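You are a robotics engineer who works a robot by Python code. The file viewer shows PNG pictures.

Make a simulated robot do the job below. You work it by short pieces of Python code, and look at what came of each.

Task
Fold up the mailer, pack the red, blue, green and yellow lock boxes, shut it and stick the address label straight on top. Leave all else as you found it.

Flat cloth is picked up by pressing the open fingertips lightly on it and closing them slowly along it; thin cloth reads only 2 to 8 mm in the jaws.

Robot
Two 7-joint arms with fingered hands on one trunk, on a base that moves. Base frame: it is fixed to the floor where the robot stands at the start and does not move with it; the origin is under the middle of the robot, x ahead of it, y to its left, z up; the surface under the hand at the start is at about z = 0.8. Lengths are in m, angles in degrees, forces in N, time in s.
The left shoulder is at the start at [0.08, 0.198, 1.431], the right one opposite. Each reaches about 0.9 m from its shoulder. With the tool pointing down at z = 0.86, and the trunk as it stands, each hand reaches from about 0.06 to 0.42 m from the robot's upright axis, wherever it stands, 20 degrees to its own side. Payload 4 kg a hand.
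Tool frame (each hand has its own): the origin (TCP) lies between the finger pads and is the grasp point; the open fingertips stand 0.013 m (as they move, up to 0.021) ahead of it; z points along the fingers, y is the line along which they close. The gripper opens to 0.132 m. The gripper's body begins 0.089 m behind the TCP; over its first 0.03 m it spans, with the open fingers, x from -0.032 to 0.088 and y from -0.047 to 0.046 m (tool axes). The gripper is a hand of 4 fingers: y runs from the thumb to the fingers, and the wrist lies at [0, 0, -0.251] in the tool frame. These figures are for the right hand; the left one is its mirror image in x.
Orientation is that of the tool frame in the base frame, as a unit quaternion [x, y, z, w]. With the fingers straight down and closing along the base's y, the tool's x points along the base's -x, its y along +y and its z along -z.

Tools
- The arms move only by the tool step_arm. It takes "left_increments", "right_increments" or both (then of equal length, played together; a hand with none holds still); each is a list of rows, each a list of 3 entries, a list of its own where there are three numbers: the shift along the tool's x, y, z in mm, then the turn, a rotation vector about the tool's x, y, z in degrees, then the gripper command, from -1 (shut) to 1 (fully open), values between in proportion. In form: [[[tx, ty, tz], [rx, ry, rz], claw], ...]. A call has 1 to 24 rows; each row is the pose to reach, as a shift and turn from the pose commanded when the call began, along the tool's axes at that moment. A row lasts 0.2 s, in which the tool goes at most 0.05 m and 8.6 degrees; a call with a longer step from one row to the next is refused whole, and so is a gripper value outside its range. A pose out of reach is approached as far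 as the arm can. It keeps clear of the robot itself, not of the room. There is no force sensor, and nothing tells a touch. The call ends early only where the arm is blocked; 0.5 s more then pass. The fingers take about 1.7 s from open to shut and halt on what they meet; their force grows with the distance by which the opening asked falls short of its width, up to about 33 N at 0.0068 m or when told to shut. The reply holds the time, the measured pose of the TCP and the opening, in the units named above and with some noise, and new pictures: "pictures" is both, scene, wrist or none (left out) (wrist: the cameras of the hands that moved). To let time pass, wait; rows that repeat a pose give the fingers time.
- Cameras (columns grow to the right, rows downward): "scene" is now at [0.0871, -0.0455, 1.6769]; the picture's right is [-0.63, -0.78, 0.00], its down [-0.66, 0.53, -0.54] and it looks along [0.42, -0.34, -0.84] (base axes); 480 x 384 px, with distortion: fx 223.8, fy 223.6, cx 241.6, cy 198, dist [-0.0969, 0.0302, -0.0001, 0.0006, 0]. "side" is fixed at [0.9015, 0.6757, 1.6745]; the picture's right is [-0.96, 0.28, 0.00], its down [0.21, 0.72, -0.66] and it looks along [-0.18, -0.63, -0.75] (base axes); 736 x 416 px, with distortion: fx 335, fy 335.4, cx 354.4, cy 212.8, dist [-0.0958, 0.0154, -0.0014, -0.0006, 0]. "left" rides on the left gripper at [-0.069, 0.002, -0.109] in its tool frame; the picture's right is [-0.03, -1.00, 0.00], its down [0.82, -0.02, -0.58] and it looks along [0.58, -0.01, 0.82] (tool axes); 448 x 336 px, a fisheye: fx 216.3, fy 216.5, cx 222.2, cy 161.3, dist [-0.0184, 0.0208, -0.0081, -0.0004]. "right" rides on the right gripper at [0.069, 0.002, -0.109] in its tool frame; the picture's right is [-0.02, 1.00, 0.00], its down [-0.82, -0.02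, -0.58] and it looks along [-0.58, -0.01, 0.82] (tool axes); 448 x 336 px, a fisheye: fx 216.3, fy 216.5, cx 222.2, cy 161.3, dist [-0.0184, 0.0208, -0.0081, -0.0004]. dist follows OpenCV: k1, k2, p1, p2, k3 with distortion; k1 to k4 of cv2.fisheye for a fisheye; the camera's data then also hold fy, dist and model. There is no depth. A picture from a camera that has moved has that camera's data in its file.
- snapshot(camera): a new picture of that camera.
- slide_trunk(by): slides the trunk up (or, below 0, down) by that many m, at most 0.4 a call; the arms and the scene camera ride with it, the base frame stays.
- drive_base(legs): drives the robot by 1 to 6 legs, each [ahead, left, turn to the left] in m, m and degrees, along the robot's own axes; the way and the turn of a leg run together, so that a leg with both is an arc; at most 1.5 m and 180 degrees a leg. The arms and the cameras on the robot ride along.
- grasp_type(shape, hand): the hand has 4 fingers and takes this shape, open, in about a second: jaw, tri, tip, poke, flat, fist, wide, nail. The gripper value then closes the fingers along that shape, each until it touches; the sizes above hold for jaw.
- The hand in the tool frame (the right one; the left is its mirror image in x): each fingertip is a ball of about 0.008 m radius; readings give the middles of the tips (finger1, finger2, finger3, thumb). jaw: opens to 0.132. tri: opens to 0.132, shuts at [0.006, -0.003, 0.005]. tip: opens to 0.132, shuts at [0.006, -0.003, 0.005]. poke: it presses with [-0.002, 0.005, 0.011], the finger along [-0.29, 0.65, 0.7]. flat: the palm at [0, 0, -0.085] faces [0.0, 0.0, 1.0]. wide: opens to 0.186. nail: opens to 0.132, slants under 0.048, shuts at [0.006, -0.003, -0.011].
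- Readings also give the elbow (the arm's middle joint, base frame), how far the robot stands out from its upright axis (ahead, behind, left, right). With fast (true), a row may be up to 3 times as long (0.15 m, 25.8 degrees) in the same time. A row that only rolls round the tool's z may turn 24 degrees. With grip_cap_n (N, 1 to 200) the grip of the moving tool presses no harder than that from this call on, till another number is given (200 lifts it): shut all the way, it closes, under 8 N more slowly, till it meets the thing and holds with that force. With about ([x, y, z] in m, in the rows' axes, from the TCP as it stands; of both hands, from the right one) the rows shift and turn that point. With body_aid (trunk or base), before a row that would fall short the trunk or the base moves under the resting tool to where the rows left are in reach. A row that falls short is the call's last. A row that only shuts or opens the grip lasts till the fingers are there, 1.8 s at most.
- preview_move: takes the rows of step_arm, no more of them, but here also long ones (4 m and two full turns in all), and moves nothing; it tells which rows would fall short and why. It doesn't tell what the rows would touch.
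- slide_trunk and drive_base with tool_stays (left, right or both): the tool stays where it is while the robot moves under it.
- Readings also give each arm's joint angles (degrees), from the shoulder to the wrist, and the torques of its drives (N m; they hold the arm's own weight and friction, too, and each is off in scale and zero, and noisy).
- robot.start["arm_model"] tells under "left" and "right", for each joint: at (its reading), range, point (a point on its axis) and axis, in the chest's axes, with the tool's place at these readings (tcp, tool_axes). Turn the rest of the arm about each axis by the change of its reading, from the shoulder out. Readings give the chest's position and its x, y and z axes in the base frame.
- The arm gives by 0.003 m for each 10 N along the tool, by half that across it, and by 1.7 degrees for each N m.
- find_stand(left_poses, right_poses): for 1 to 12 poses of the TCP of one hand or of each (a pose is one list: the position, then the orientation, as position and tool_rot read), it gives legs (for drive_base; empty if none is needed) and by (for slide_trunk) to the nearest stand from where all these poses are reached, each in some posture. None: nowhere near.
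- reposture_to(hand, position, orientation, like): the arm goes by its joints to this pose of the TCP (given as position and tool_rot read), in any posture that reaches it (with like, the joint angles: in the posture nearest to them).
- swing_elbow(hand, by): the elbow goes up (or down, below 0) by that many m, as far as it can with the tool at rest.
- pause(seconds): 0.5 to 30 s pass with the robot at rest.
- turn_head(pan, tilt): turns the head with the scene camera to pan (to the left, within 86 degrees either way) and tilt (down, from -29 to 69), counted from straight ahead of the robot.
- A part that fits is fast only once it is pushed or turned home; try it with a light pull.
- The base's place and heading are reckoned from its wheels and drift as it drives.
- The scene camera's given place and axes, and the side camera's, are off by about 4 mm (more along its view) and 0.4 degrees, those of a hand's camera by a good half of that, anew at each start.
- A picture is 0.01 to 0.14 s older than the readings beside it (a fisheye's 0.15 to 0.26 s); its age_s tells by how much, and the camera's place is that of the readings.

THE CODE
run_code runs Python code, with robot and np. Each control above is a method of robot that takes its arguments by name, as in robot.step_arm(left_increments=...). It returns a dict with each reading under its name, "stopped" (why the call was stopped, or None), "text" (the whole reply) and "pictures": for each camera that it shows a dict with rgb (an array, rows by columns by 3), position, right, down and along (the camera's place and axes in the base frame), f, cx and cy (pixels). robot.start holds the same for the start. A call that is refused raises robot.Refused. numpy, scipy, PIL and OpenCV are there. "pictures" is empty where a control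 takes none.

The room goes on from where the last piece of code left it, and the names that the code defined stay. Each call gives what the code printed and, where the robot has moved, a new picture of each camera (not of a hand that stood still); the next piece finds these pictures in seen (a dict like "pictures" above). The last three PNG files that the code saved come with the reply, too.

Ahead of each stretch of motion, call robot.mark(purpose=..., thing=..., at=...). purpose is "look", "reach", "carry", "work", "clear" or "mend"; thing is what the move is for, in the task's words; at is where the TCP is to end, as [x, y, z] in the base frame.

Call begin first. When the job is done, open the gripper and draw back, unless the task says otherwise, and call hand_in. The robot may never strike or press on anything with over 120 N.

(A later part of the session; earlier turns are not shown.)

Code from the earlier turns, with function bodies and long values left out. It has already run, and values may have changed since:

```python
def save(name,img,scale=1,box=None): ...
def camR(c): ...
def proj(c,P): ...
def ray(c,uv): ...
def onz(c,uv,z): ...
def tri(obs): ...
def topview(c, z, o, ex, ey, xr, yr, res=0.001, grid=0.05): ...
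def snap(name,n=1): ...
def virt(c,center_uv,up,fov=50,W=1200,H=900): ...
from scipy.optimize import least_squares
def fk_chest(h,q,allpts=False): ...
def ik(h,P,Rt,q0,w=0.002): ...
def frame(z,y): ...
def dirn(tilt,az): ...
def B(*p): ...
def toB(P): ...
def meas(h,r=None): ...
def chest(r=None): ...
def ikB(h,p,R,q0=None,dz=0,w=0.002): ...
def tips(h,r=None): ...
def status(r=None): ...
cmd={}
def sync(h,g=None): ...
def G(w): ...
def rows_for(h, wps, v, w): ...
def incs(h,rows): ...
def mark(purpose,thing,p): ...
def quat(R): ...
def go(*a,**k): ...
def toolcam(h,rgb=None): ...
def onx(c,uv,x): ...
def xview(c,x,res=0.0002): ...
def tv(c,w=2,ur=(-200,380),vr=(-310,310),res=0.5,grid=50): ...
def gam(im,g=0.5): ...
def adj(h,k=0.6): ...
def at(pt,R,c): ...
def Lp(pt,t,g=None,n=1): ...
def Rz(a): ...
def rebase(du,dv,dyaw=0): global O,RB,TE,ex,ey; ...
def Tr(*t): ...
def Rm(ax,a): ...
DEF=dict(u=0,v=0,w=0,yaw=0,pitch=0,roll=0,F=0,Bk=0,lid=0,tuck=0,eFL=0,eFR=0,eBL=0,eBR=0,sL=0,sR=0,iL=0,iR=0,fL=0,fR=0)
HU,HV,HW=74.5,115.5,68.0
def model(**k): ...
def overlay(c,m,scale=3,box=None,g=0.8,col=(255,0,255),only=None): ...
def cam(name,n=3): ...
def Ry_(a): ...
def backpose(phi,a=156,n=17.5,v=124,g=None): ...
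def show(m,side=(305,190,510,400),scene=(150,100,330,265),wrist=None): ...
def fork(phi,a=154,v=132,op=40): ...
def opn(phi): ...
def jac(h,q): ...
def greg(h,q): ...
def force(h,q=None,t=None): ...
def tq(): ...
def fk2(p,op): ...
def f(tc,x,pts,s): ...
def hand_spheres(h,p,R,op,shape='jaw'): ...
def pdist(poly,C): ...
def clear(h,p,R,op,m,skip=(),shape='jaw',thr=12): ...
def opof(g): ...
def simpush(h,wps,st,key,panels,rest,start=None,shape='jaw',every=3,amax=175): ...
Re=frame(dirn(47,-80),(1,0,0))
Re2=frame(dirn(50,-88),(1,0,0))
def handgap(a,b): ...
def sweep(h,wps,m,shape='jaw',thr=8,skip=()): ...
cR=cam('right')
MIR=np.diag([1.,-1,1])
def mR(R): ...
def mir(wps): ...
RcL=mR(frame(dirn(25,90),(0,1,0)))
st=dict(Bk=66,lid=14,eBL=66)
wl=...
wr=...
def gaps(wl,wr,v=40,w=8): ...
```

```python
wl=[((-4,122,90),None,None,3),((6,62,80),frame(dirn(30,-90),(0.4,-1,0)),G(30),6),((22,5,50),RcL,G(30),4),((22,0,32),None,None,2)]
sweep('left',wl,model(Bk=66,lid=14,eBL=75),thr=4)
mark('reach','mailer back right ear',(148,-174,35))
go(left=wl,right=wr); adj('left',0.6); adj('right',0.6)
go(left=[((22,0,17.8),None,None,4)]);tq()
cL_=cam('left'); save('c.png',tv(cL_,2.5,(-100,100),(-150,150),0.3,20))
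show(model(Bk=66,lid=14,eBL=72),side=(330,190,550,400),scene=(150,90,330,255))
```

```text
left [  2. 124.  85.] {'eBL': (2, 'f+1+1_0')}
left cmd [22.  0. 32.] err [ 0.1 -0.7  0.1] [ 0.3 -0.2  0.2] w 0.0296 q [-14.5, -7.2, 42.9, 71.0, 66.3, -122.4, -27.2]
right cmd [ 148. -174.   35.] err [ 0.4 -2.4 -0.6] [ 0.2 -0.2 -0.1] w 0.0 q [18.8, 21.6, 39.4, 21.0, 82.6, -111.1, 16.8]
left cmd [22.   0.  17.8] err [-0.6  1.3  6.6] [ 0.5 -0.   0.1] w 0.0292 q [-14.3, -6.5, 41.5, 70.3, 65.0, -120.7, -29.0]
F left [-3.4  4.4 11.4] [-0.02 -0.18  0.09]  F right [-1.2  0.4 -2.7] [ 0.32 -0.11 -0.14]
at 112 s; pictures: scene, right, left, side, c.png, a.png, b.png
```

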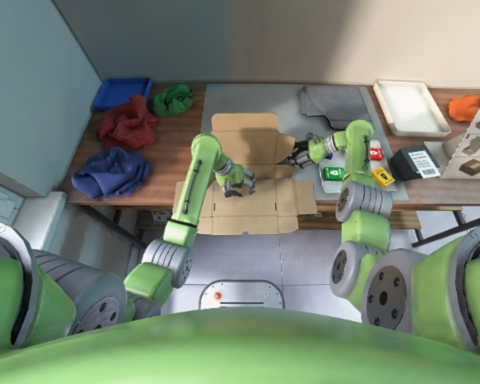

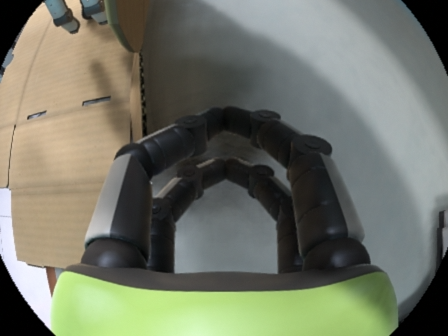

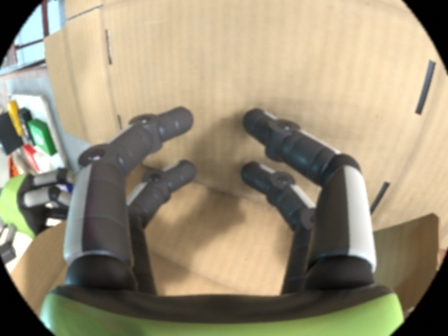

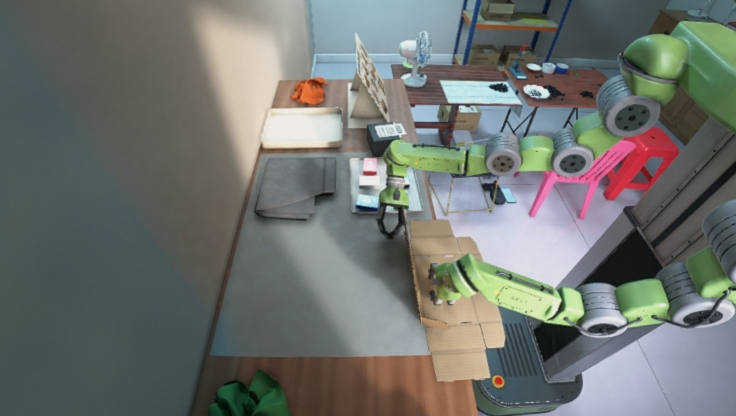

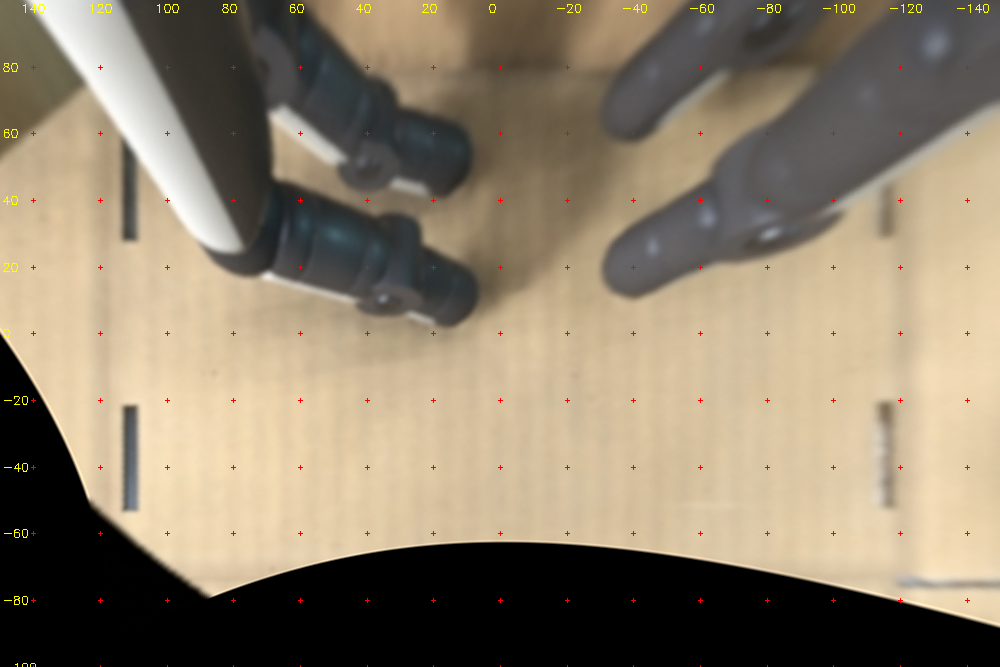

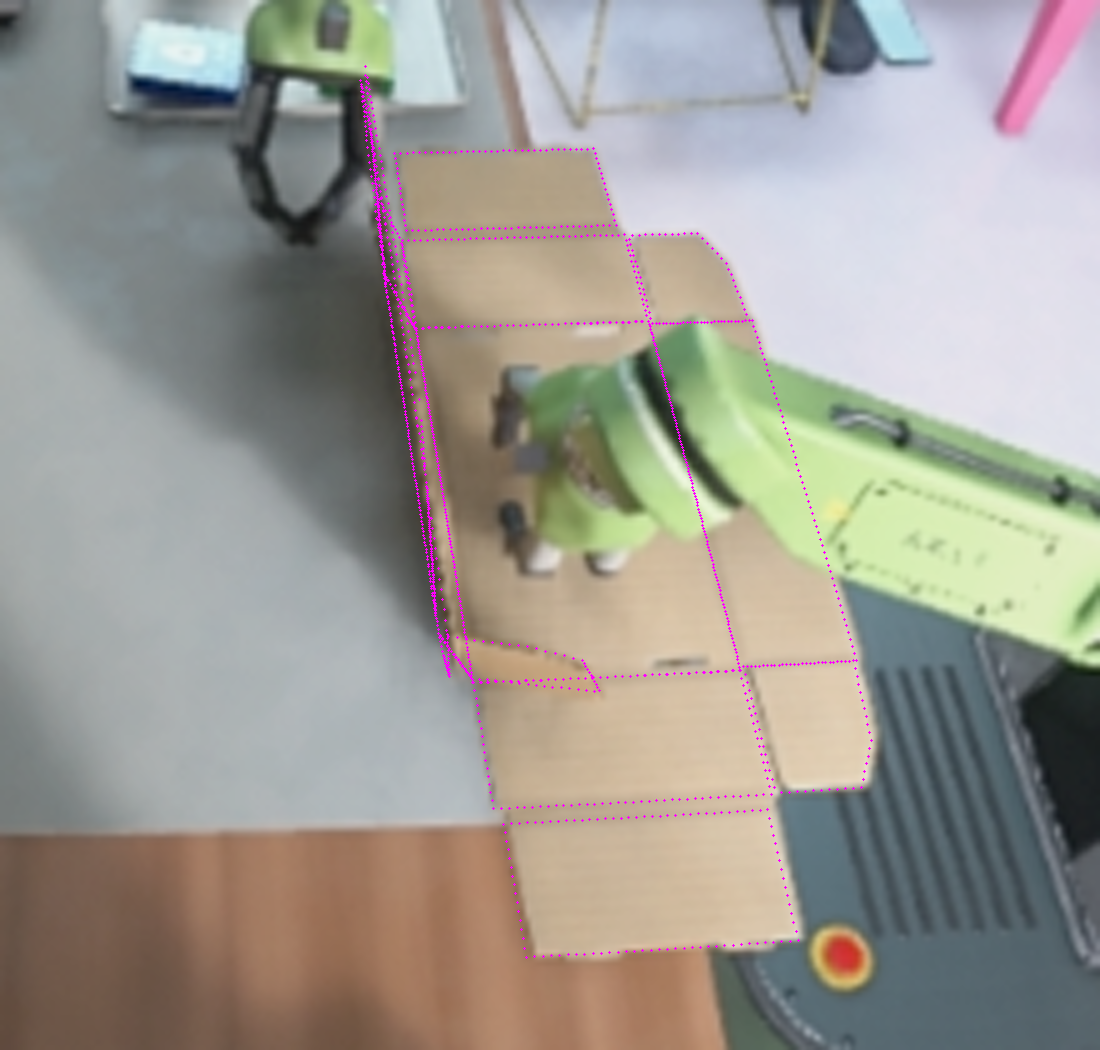

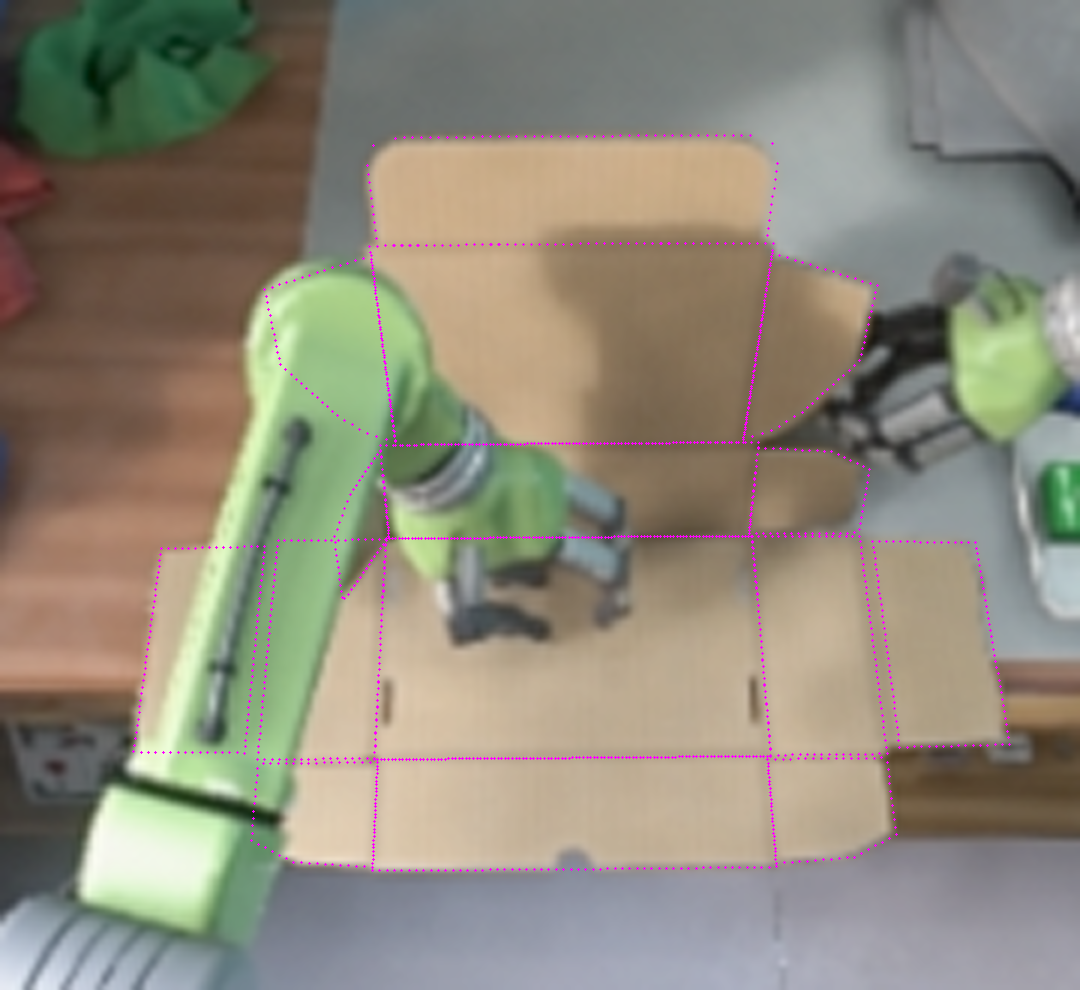

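```python
mark('work','fold in the mailer back right ear',(40,-94,45))
go(right=mir([((120,166,34),Re,-1),((95,160,34),None,None),((70,150,38),Re2,None),((49,128,42),None,None),((40,103,45),None,None),((40,94,45),None,None,2),((22,112,56),None,None),((-5,135,65),None,None)]),v=14);tq()
show(model(Bk=66,lid=14,eBL=72,eBR=72),wrist='right',side=(330,190,550,400),scene=(150,90,330,255))
```

```text
right cmd [  -5. -135.   65.] err [-0.6  0.4 -0.5] [ 0.2 -0.1  0.1] w 0.0 q [20.8, -23.2, 76.9, 35.7, 96.6, -131.8, 33.6]
F left [-1.2  1.  14.1] [ 0.08 -0.09  0.13]  F right [-0.2  1.  -1.7] [ 0.01 -0.03 -0.07]
at 117 s; pictures: scene, right, side, a.png, b.png, c.png
```

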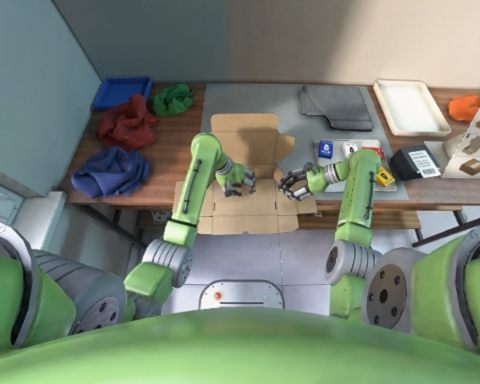

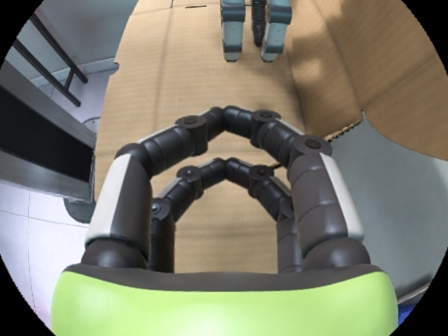

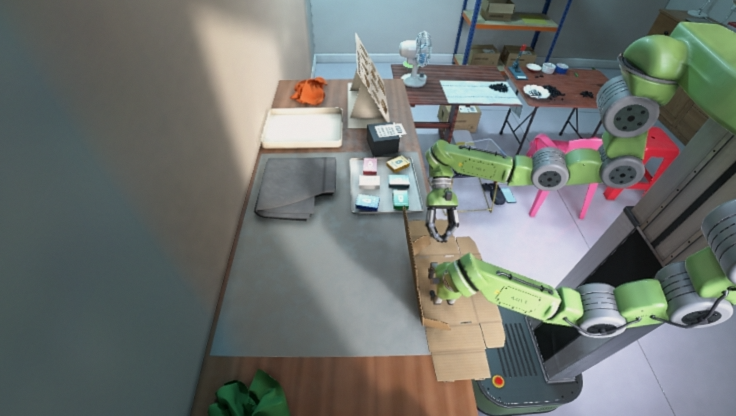

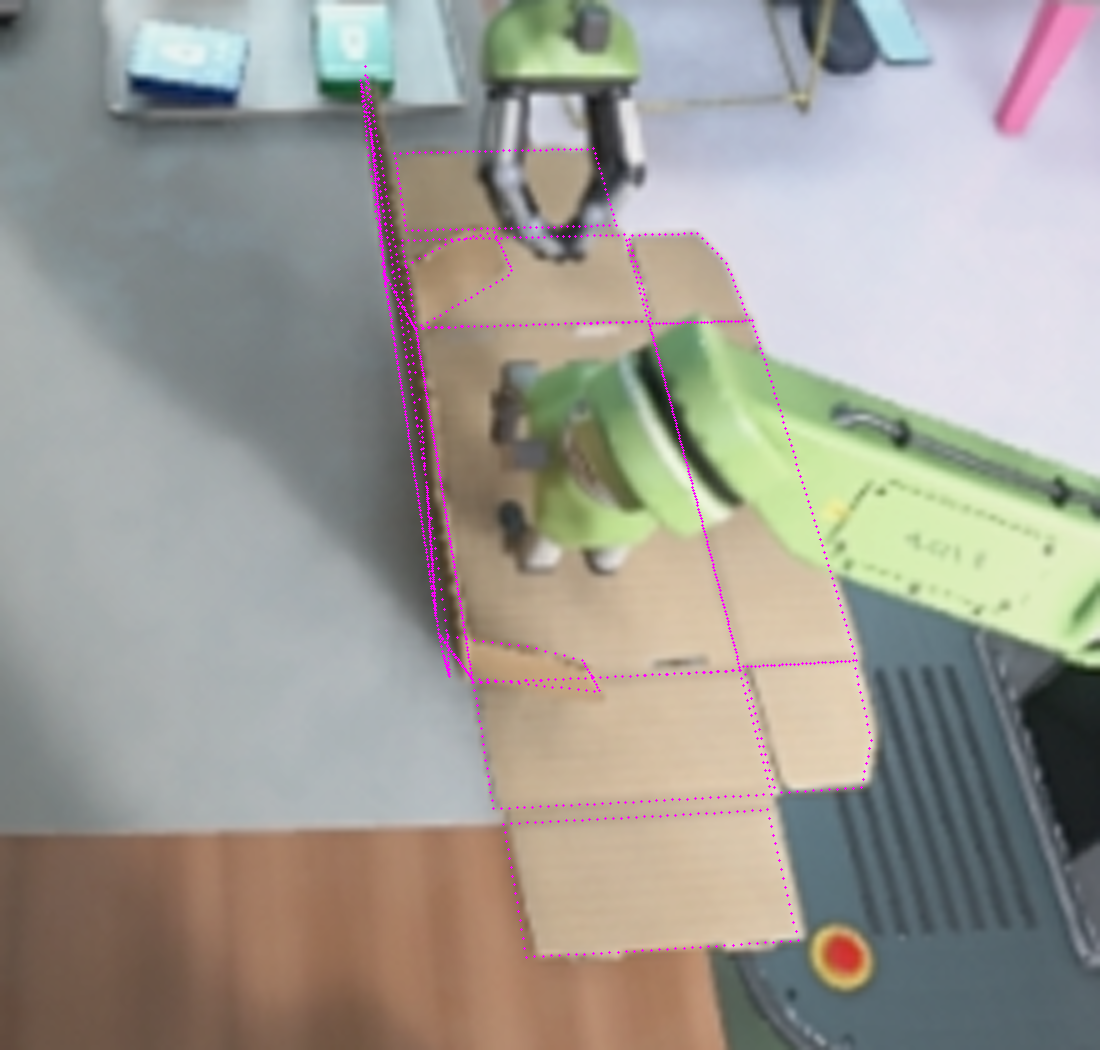

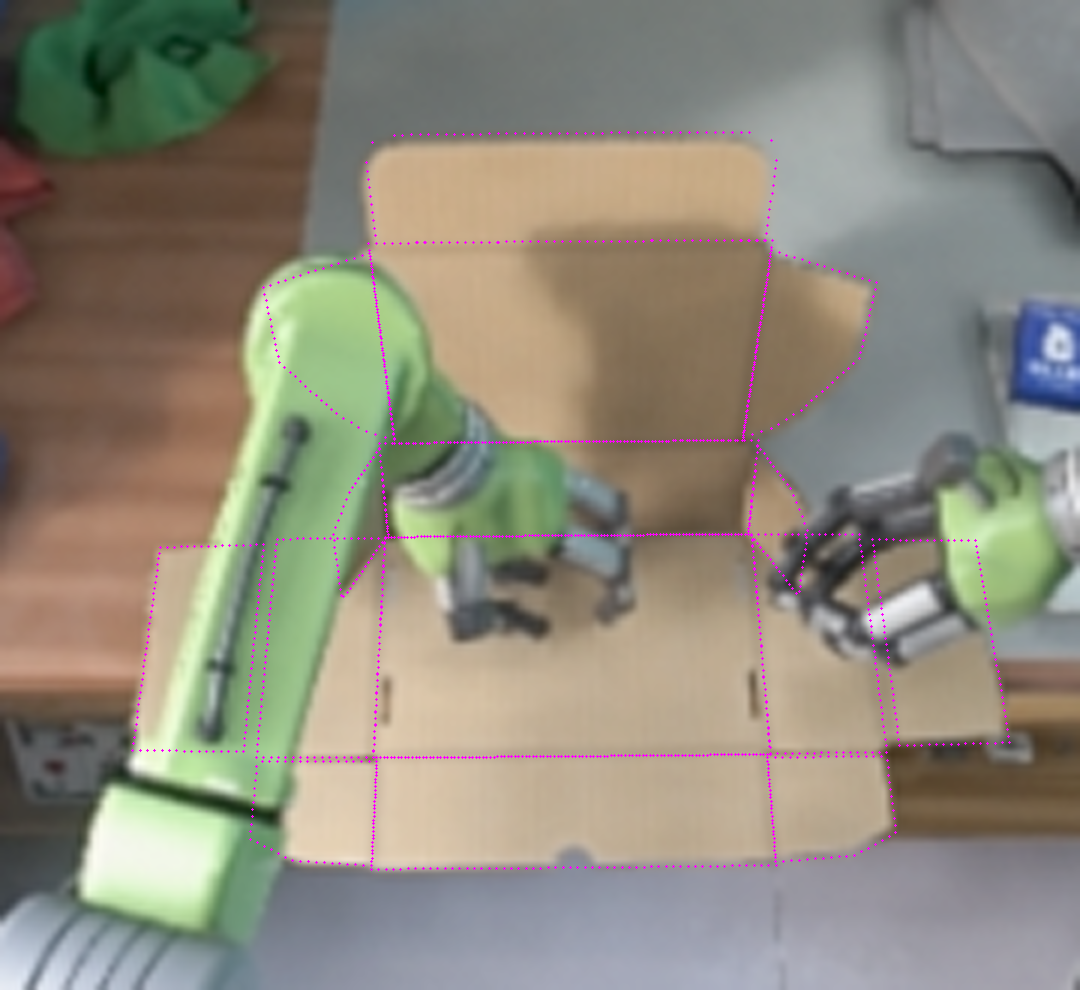

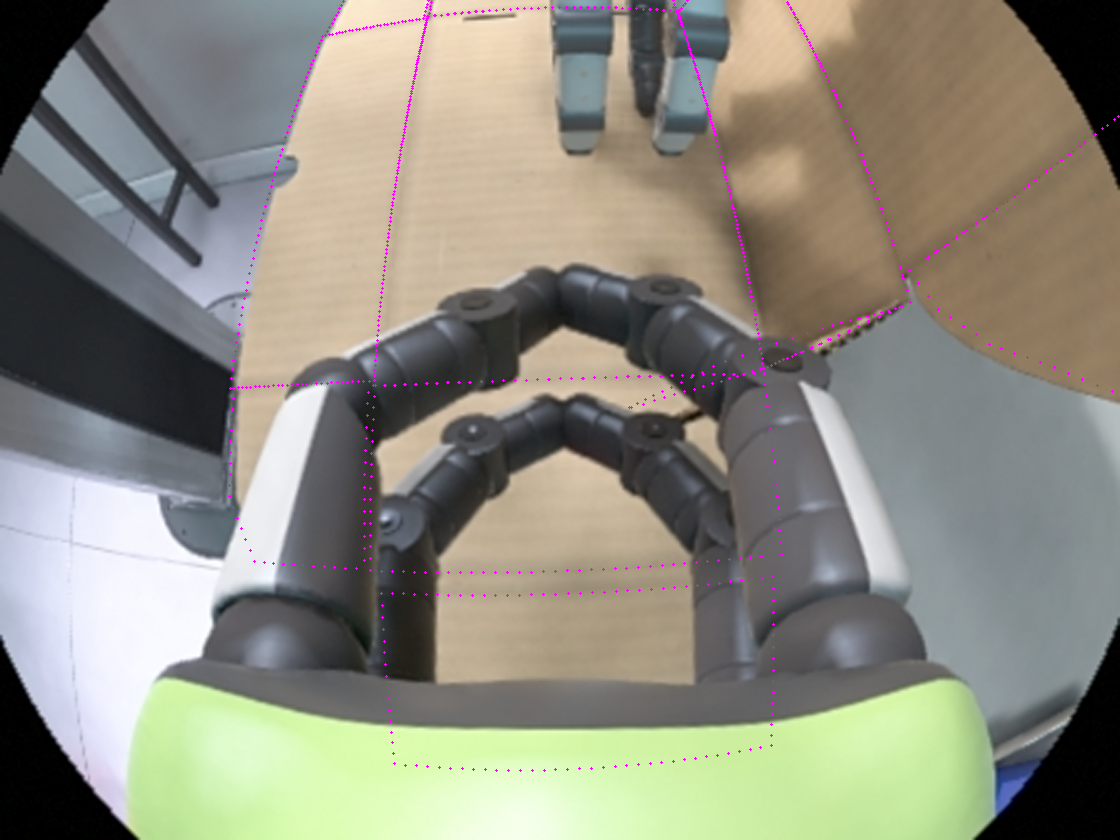

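```python
st=dict(Bk=66,lid=14,eBL=72,eBR=72)
def ffork(phi,a=50,v=-80,op=40,gap=9.5):
    t=float(np.interp(phi,[0,90,140],[40,22,10])); R=frame(dirn(t,0),(1,0,0))
    f_=np.radians(phi); d=np.array([-np.cos(f_),0,np.sin(f_)]); n=np.array([np.sin(f_),0,np.cos(f_)])
    return (at(np.array([-HU,v,1.5])+a*d-gap*n,R,(0,-(op/2+8),5)),R,G(op))
fw=[ffork(-8,a=52)]+[ffork(p,a=float(np.interp(p,[0,60,135],[50,48,50]))) for p in np.linspace(0,136,13)]
pre=(ffork(-8,a=52)[0]+[-52,0,-4],ffork(-8)[1],G(40))
simpush('right',fw,st,'F',['front'],0,start=pre,every=5)
hl=(cmd['left'][0]+[0,0,6],cmd['left'][1],30)
print([handgap(hl,(p,R,40))[0] for p,R,g in fw])
def ikD(h,p,R,back):
    return ikB(h,np.array(p)+[back,0,0],R)
for w_ in (pre,fw[0],fw[7],fw[-1]): print(w_[0],ikD('right',w_[0],w_[1],80)[0].round(0),ikD('right',w_[0],w_[1],120)[0].round(0))
print(ikD('left',(22,0,24),RcL,120))
```

```text
[-155.  -80.    3.] F 0 - {}
[-136.  -80.    4.] F 0 - {}
[-118.  -80.    6.] F 0 - {}
[-106.  -80.   14.] F 4 f+1-1_0 {'eFR': (9, 'f-1-1_0')}
[-104.  -80.   29.] F 19 f+1-1_0 {'eFR': (9, 'f-1-1_0')}
[-98. -80.  43.] F 38 f-1-1_0 {'eFR': (9, 'f-1-1_0')}
[-87. -80.  54.] F 57 f-1-1_0 {'eFR': (9, 'f-1-1_0')}
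[-72. -80.  62.] F 76 f-1-1_0 {'eFR': (9, 'f-1-1_0')}
[-56. -80.  65.] F 95 f-1-1_0 {'eFR': (9, 'f-1-1_0')}
[-38. -80.  63.] F 113 f-1-1_0 {'eFR': (9, 'f-1-1_0')}
[-22. -80.  55.] F 132 f-1-1_0 {'eFR': (9, 'f-1-1_0')}
[-19. -80.  53.] F 136 f-1-1_0 {'eFR': (9, 'f-1-1_0')}
[75, 74, 72, 69, 64, 58, 51, 43, 35, 28, 22, 18, 16, 16]
[-158.4365  -80.        2.6837] [-37. -57.  49.  99.  -7. -70.  62.] [-30. -54.  55.  90.  -4. -67.  54.]
[-106.4365  -80.        6.6837] [-29. -52.  56.  89.  -2. -68.  52.] [-24. -46.  58.  82.   1. -67.  47.]
[-78.5125 -80.      59.5722] [-21. -44.  69.  81.  21. -98.  50.] [-19. -36.  70.  72.  21. -97.  47.]
[-18.5936 -80.      53.2989] [ -15.  -18.   71.   51.   35. -115.   52.] [ -14.   -7.   66.   44.   34. -113.   50.]
(array([ -10.8338,   25.9026,   22.9569,   47.1951,   60.2807, -110.5595,  -41.2512]), np.float64(0.00010448536010320858), np.float64(2.4647290062198534e-05))
at 117 s; pictures: none, as the robot has not moved
```

```python
mark('reach','mailer front wall',ffork(-8,a=52)[0])
last=robot.drive_base(legs=[[-0.10,0,0]],tool_stays='both'); status(); tq()
sync('left');sync('right')
pre=(ffork(-8,a=52)[0]+[-32,0,-3],ffork(-8)[1],G(40))
wr=[((-50,-135,75),frame(dirn(38,60),(1,0,0)),G(20),3),((-125,-90,55),frame(dirn(36,10),(1,0,0)),G(40)),(pre[0]+[0,0,22],pre[1],G(40)),pre+(2,)]
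sweep('right',wr,model(**st),thr=5)
go(right=wr,preview=True)
```

```text
t 119.5 stopped None chest z 1.2887
left p [22.5  0.1 24.8] z [ 0.006 -0.417 -0.909] y [-0.001 -0.909  0.417] w 0.0306 jaw q [-11.5, 18.8, 28.8, 51.1, 61.3, -113.1, -38.4] tq [-0.43, 8.78, 5.83, 1.89, -0.8, -0.63, 0.08]
right p [  -7.7 -134.6   65.3] z [ 0.028  0.768 -0.639] y [ 1.   -0.02  0.02] w 0.0 jaw q [16.6, 6.9, 57.0, 22.7, 91.7, -123.5, 28.9] tq [-0.54, 12.89, 12.73, 6.22, 0.61, 0.45, 0.07]
F left [-0.4  1.  14.4] [ 0.04 -0.1   0.05]  F right [-1.   0.  -1.9] [ 0.33 -0.03 -0.06]
11 rows; every row is in reach
right fingertips at the last pose, as now bent (base frame): [[0.371, 0.269, 0.804], [0.362, 0.234, 0.804], [0.356, 0.236, 0.799], [0.364, 0.271, 0.798]]
at 119 s; pictures: scene, side
```

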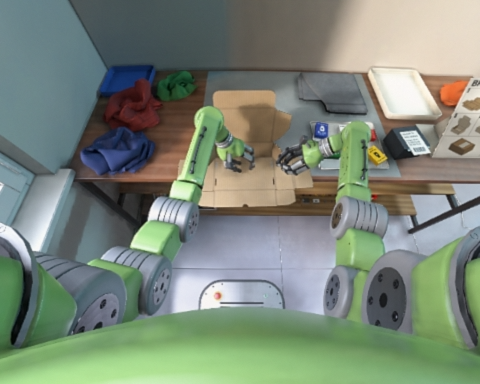

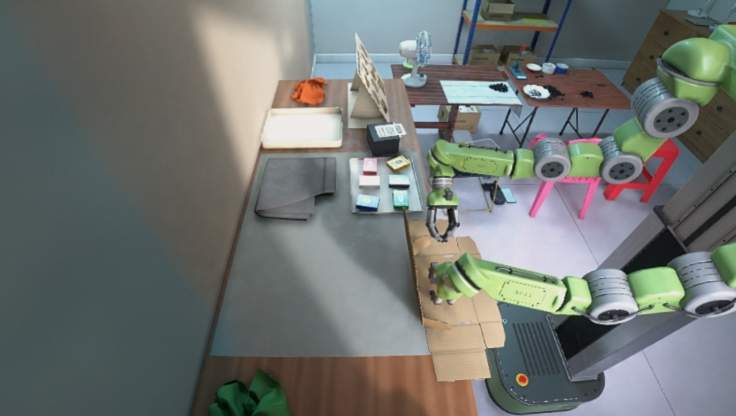

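```python
go(right=wr,v=35);tq();adj('right',0.6);print(tips('right'))
show(model(**st),wrist='right',side=(380,190,560,400),scene=(160,80,330,225))
```

```text
right cmd [-138.4  -80.     3.7] err [1.2 0.8 1.4] [ 0.1 -0.   0.1] w 0.0407 q [-30.1, -53.7, 54.1, 92.1, -3.0, -68.3, 54.1]
F left [-0.6  2.2  3.9] [-0.03 -0.03  0.  ]  F right [ 0.3  0.3 -1.8] [-0.12 -0.06 -0.09]
[[-112.641   -61.4512   19.9402]
 [-112.6134  -96.8505   19.4623]
 [-155.5168  -97.2722  -16.6833]
 [-155.3742  -61.3706  -17.4972]]
at 122 s; pictures: scene, right, side, a.png, b.png, c.png
```

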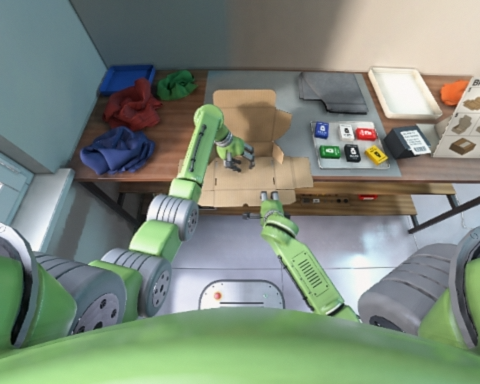

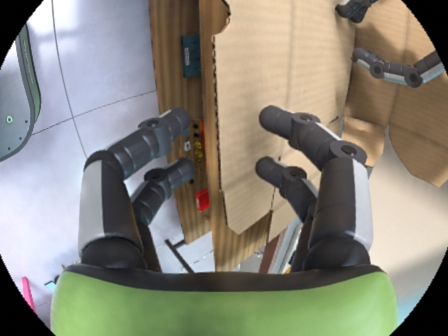

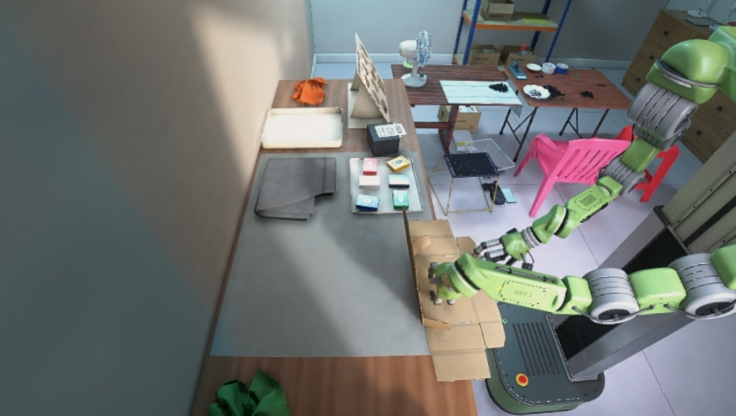

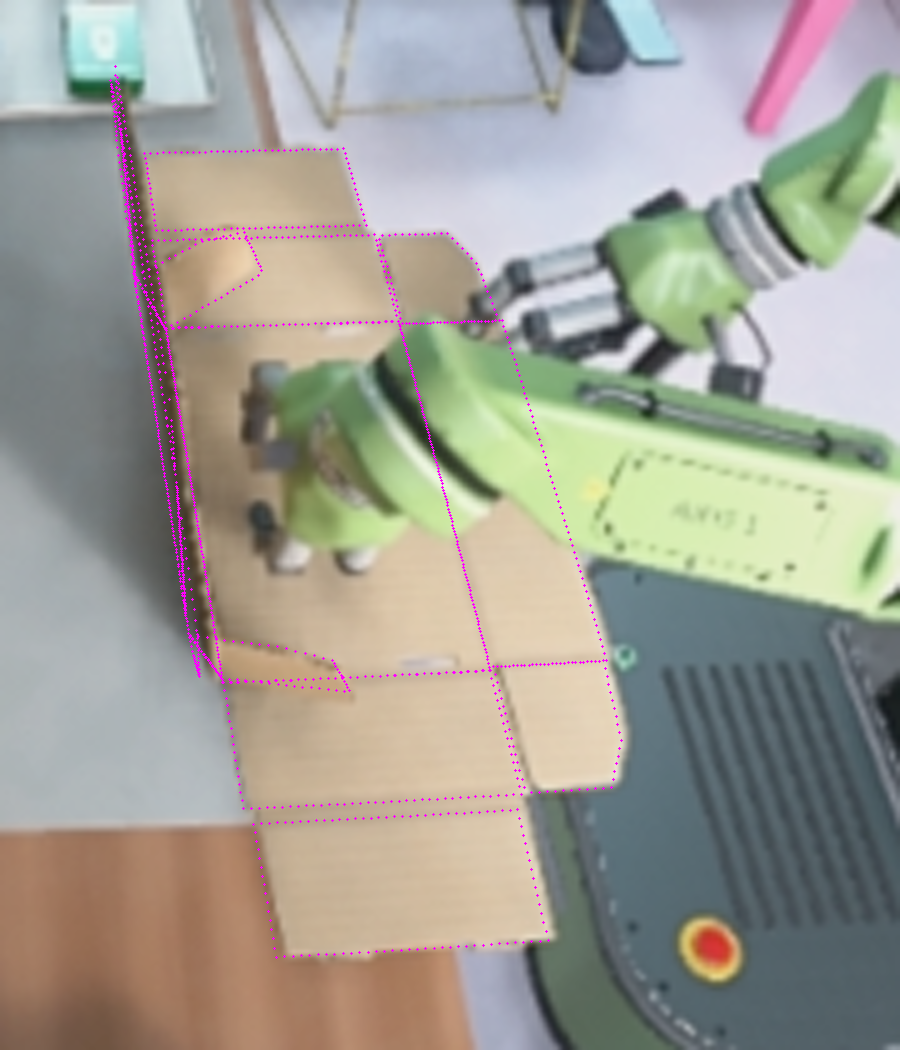

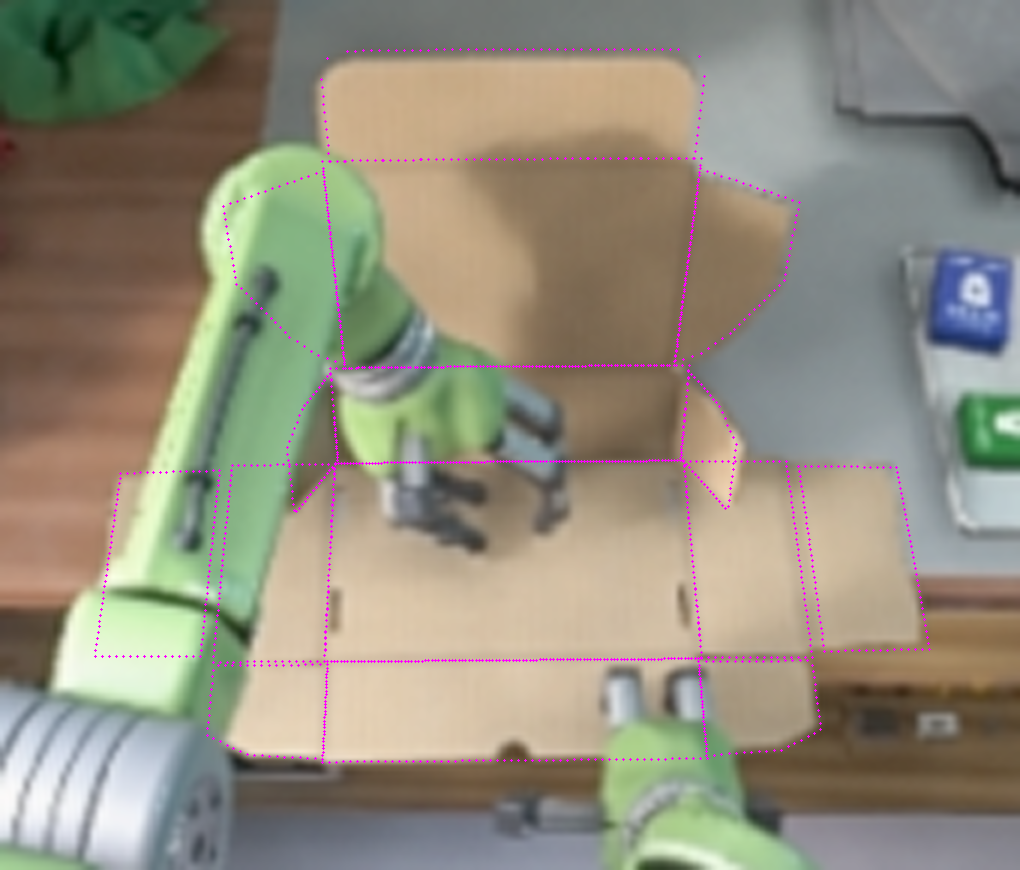

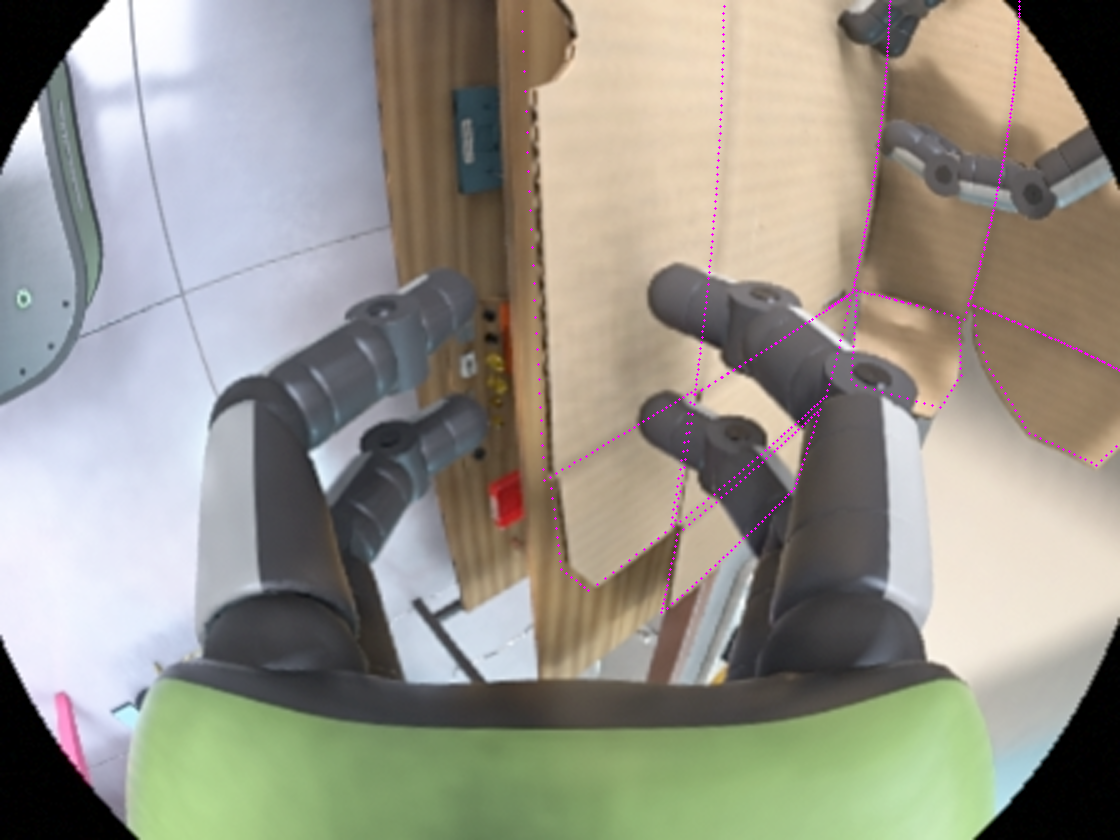

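```python
mark('work','fold up the mailer front wall',ffork(130)[0])
go(left=[(cmd['left'][0]+[0,0,-5.5],None,None,3)],right=[fw[0]+(3,)]);tq()
go(right=[ffork(p,a=float(np.interp(p,[0,60,135],[49,47,49]))) for p in np.linspace(2,130,15)]);tq()
show(model(F=130,**st),wrist='right',side=(380,190,560,400),scene=(160,80,330,225))
```

```text
left cmd [22.5  0.1 19.3] err [2.1 1.9 5. ] [ 0.1  0.3 -0.2] w 0.0282 q [-11.4, 18.1, 32.7, 47.0, 60.7, -112.2, -39.3]
right cmd [-106.4  -80.     6.7] err [-0.6 -0.6  1.8] [0.2 0.  0.2] w 0.041 q [-26.0, -47.5, 53.0, 89.4, 0.6, -69.4, 48.9]
F left [-1.6  3.8  9.2] [ 0.06  0.09 -0.01]  F right [ 0.4 -0.6 -2.1] [ 0.05 -0.01  0.1 ]
right cmd [-24.1 -80.   55.9] err [1.  0.6 0.1] [0.1 0.3 0.1] w 0.0395 q [-14.9, -14.4, 67.0, 54.0, 35.8, -116.2, 52.4]
F left [ 2.8  1.4 11.1] [ 0.08  0.01 -0.03]  F right [-4.1 -1.1  2.4] [-0.03  0.12  0.09]
at 127 s; pictures: scene, right, side, a.png, b.png, c.png
```

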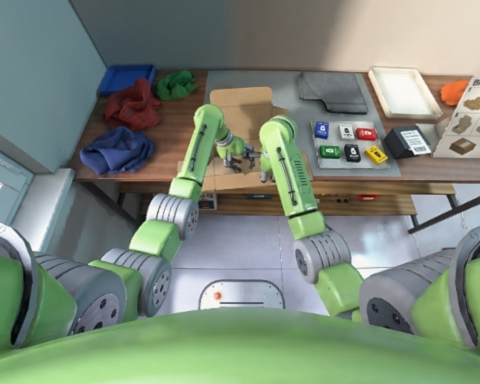

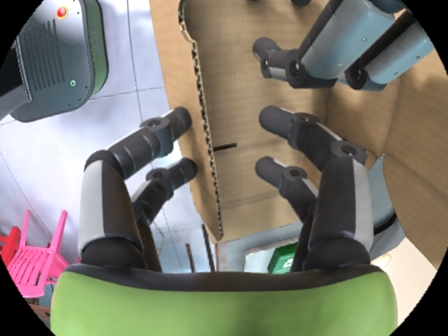

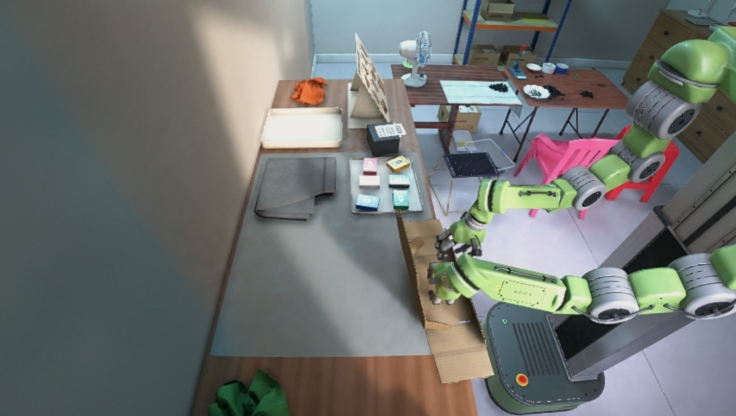

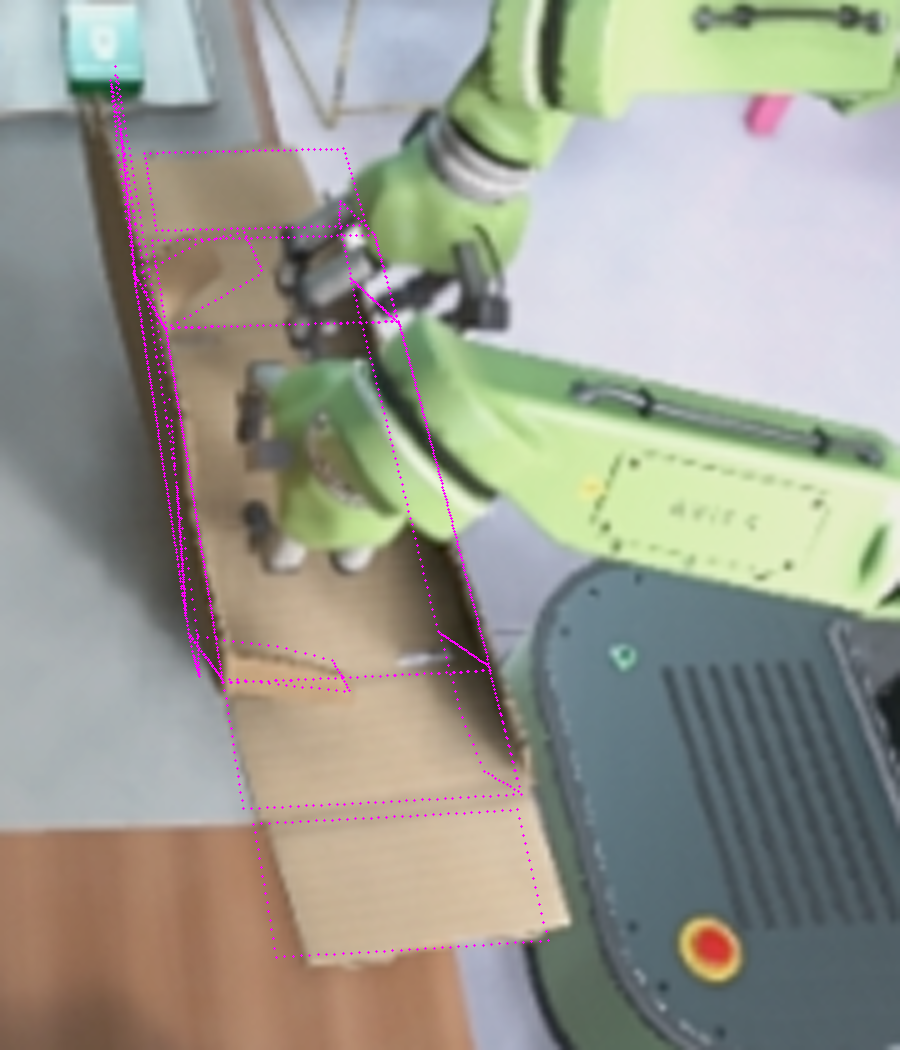

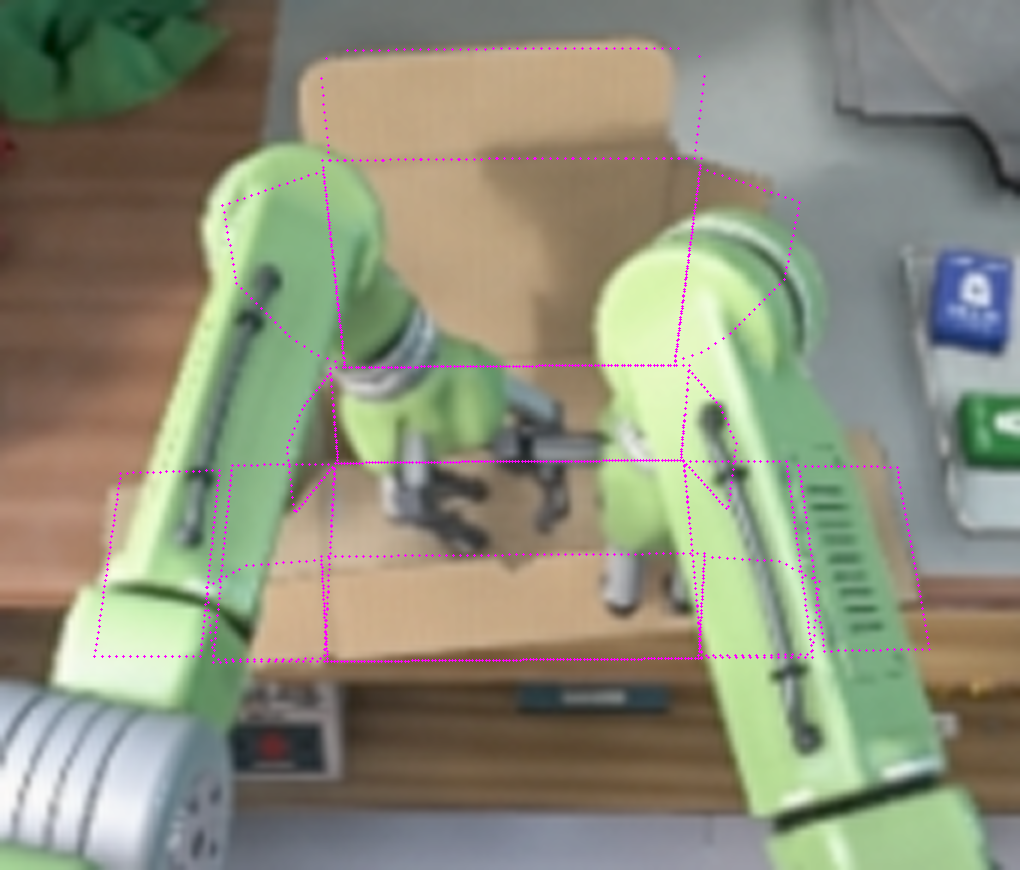

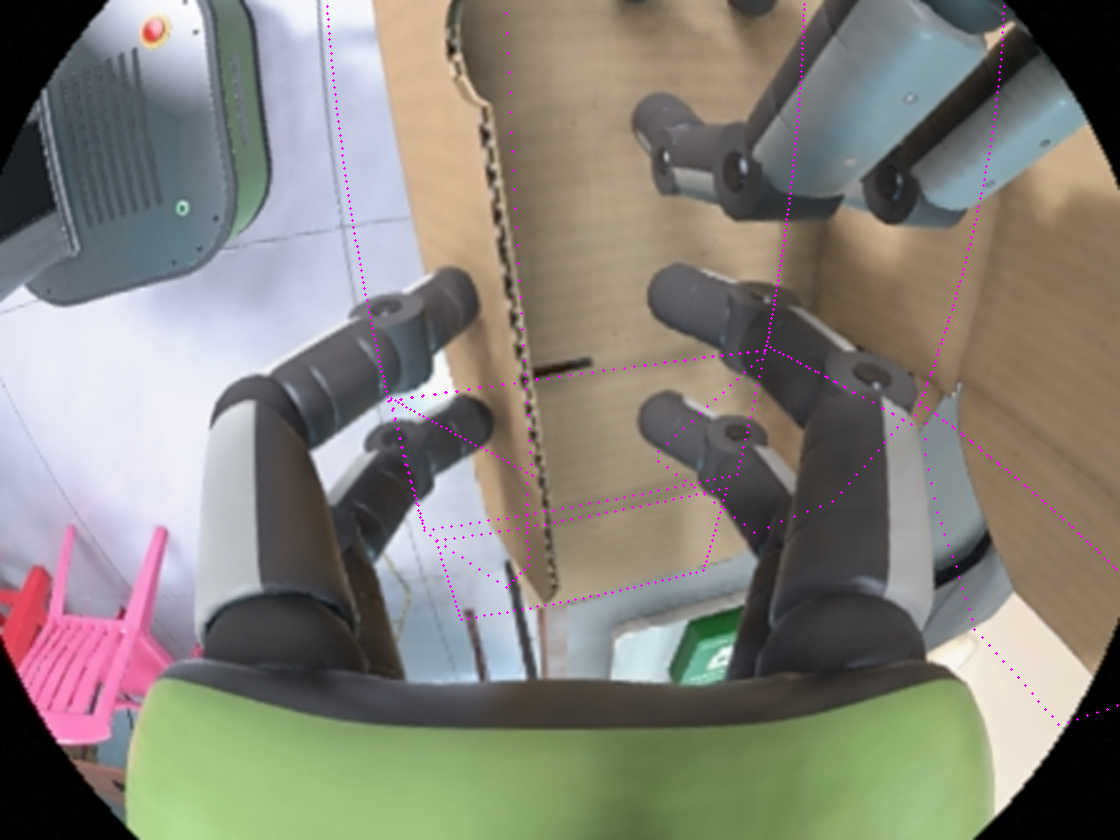

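```python
def px(pt,scale,box): return (np.array(pt,float)+0.5)/scale-0.5+np.array(box[:2])
def fit(obs,free,st):
    st={**DEF,**st}
    def f(x):
        m=model(**{**st,**dict(zip(free,x))})
        return np.concatenate([proj(c,B(m[n][i]))[0]-uv for c,n,i,uv in obs])
    r=least_squares(f,[st[k] for k in free]); print({k:round(float(v),1) for k,v in zip(free,r.x)},'res',r.fun.round(1))
    return {**st,**dict(zip(free,r.x))}
print({k:model()[k].round(0).tolist() for k in ('iL','iR','sL','front','eFL')})
Sd=cam('side');Sc=cam('scene');cR=cam('right'); bs=(380,190);bc=(160,80)
obs=[(Sd,'iL',1,px((310,965),5,bs)),(Sd,'iL',2,px((570,923),5,bs)),(Sd,'iR',1,px((298,150),5,bs)),(Sc,'iR',2,px((872,430),6,bc)),(Sc,'iL',1,px((110,490),6,bc))]
s1=fit(obs,['u','v','yaw'],st)
show(model(**{**s1,'F':112}),wrist='right',side=(380,190,560,400),scene=(160,80,330,225))
```

```text
{'iL': [[70.0, 192.0, 2.0], [69.0, 258.0, 2.0], [-69.0, 258.0, 2.0], [-70.0, 192.0, 2.0]], 'iR': [[-70.0, -192.0, 2.0], [-69.0, -258.0, 2.0], [69.0, -258.0, 2.0], [70.0, -192.0, 2.0]], 'sL': [[74.0, 115.0, 2.0], [74.0, 184.0, 2.0], [-74.0, 184.0, 2.0], [-74.0, 116.0, 2.0]], 'front': [[-74.0, 114.0, 2.0], [-142.0, 114.0, 2.0], [-142.0, -113.0, 2.0], [-75.0, -113.0, 2.0]], 'eFL': [[-76.0, 114.0, 2.0], [-76.0, 180.0, 2.0], [-79.0, 184.0, 2.0], [-123.0, 184.0, 2.0], [-136.0, 159.0, 2.0], [-140.0, 114.0, 2.0]]}
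{'u': 8.3, 'v': 0.9, 'yaw': 5.1} res [-0.4  0.6  0.4  0.5 -0.2 -1.1  1.  -0.1 -0.2  0.3]
at 127 s; pictures: a.png, b.png, c.png
```

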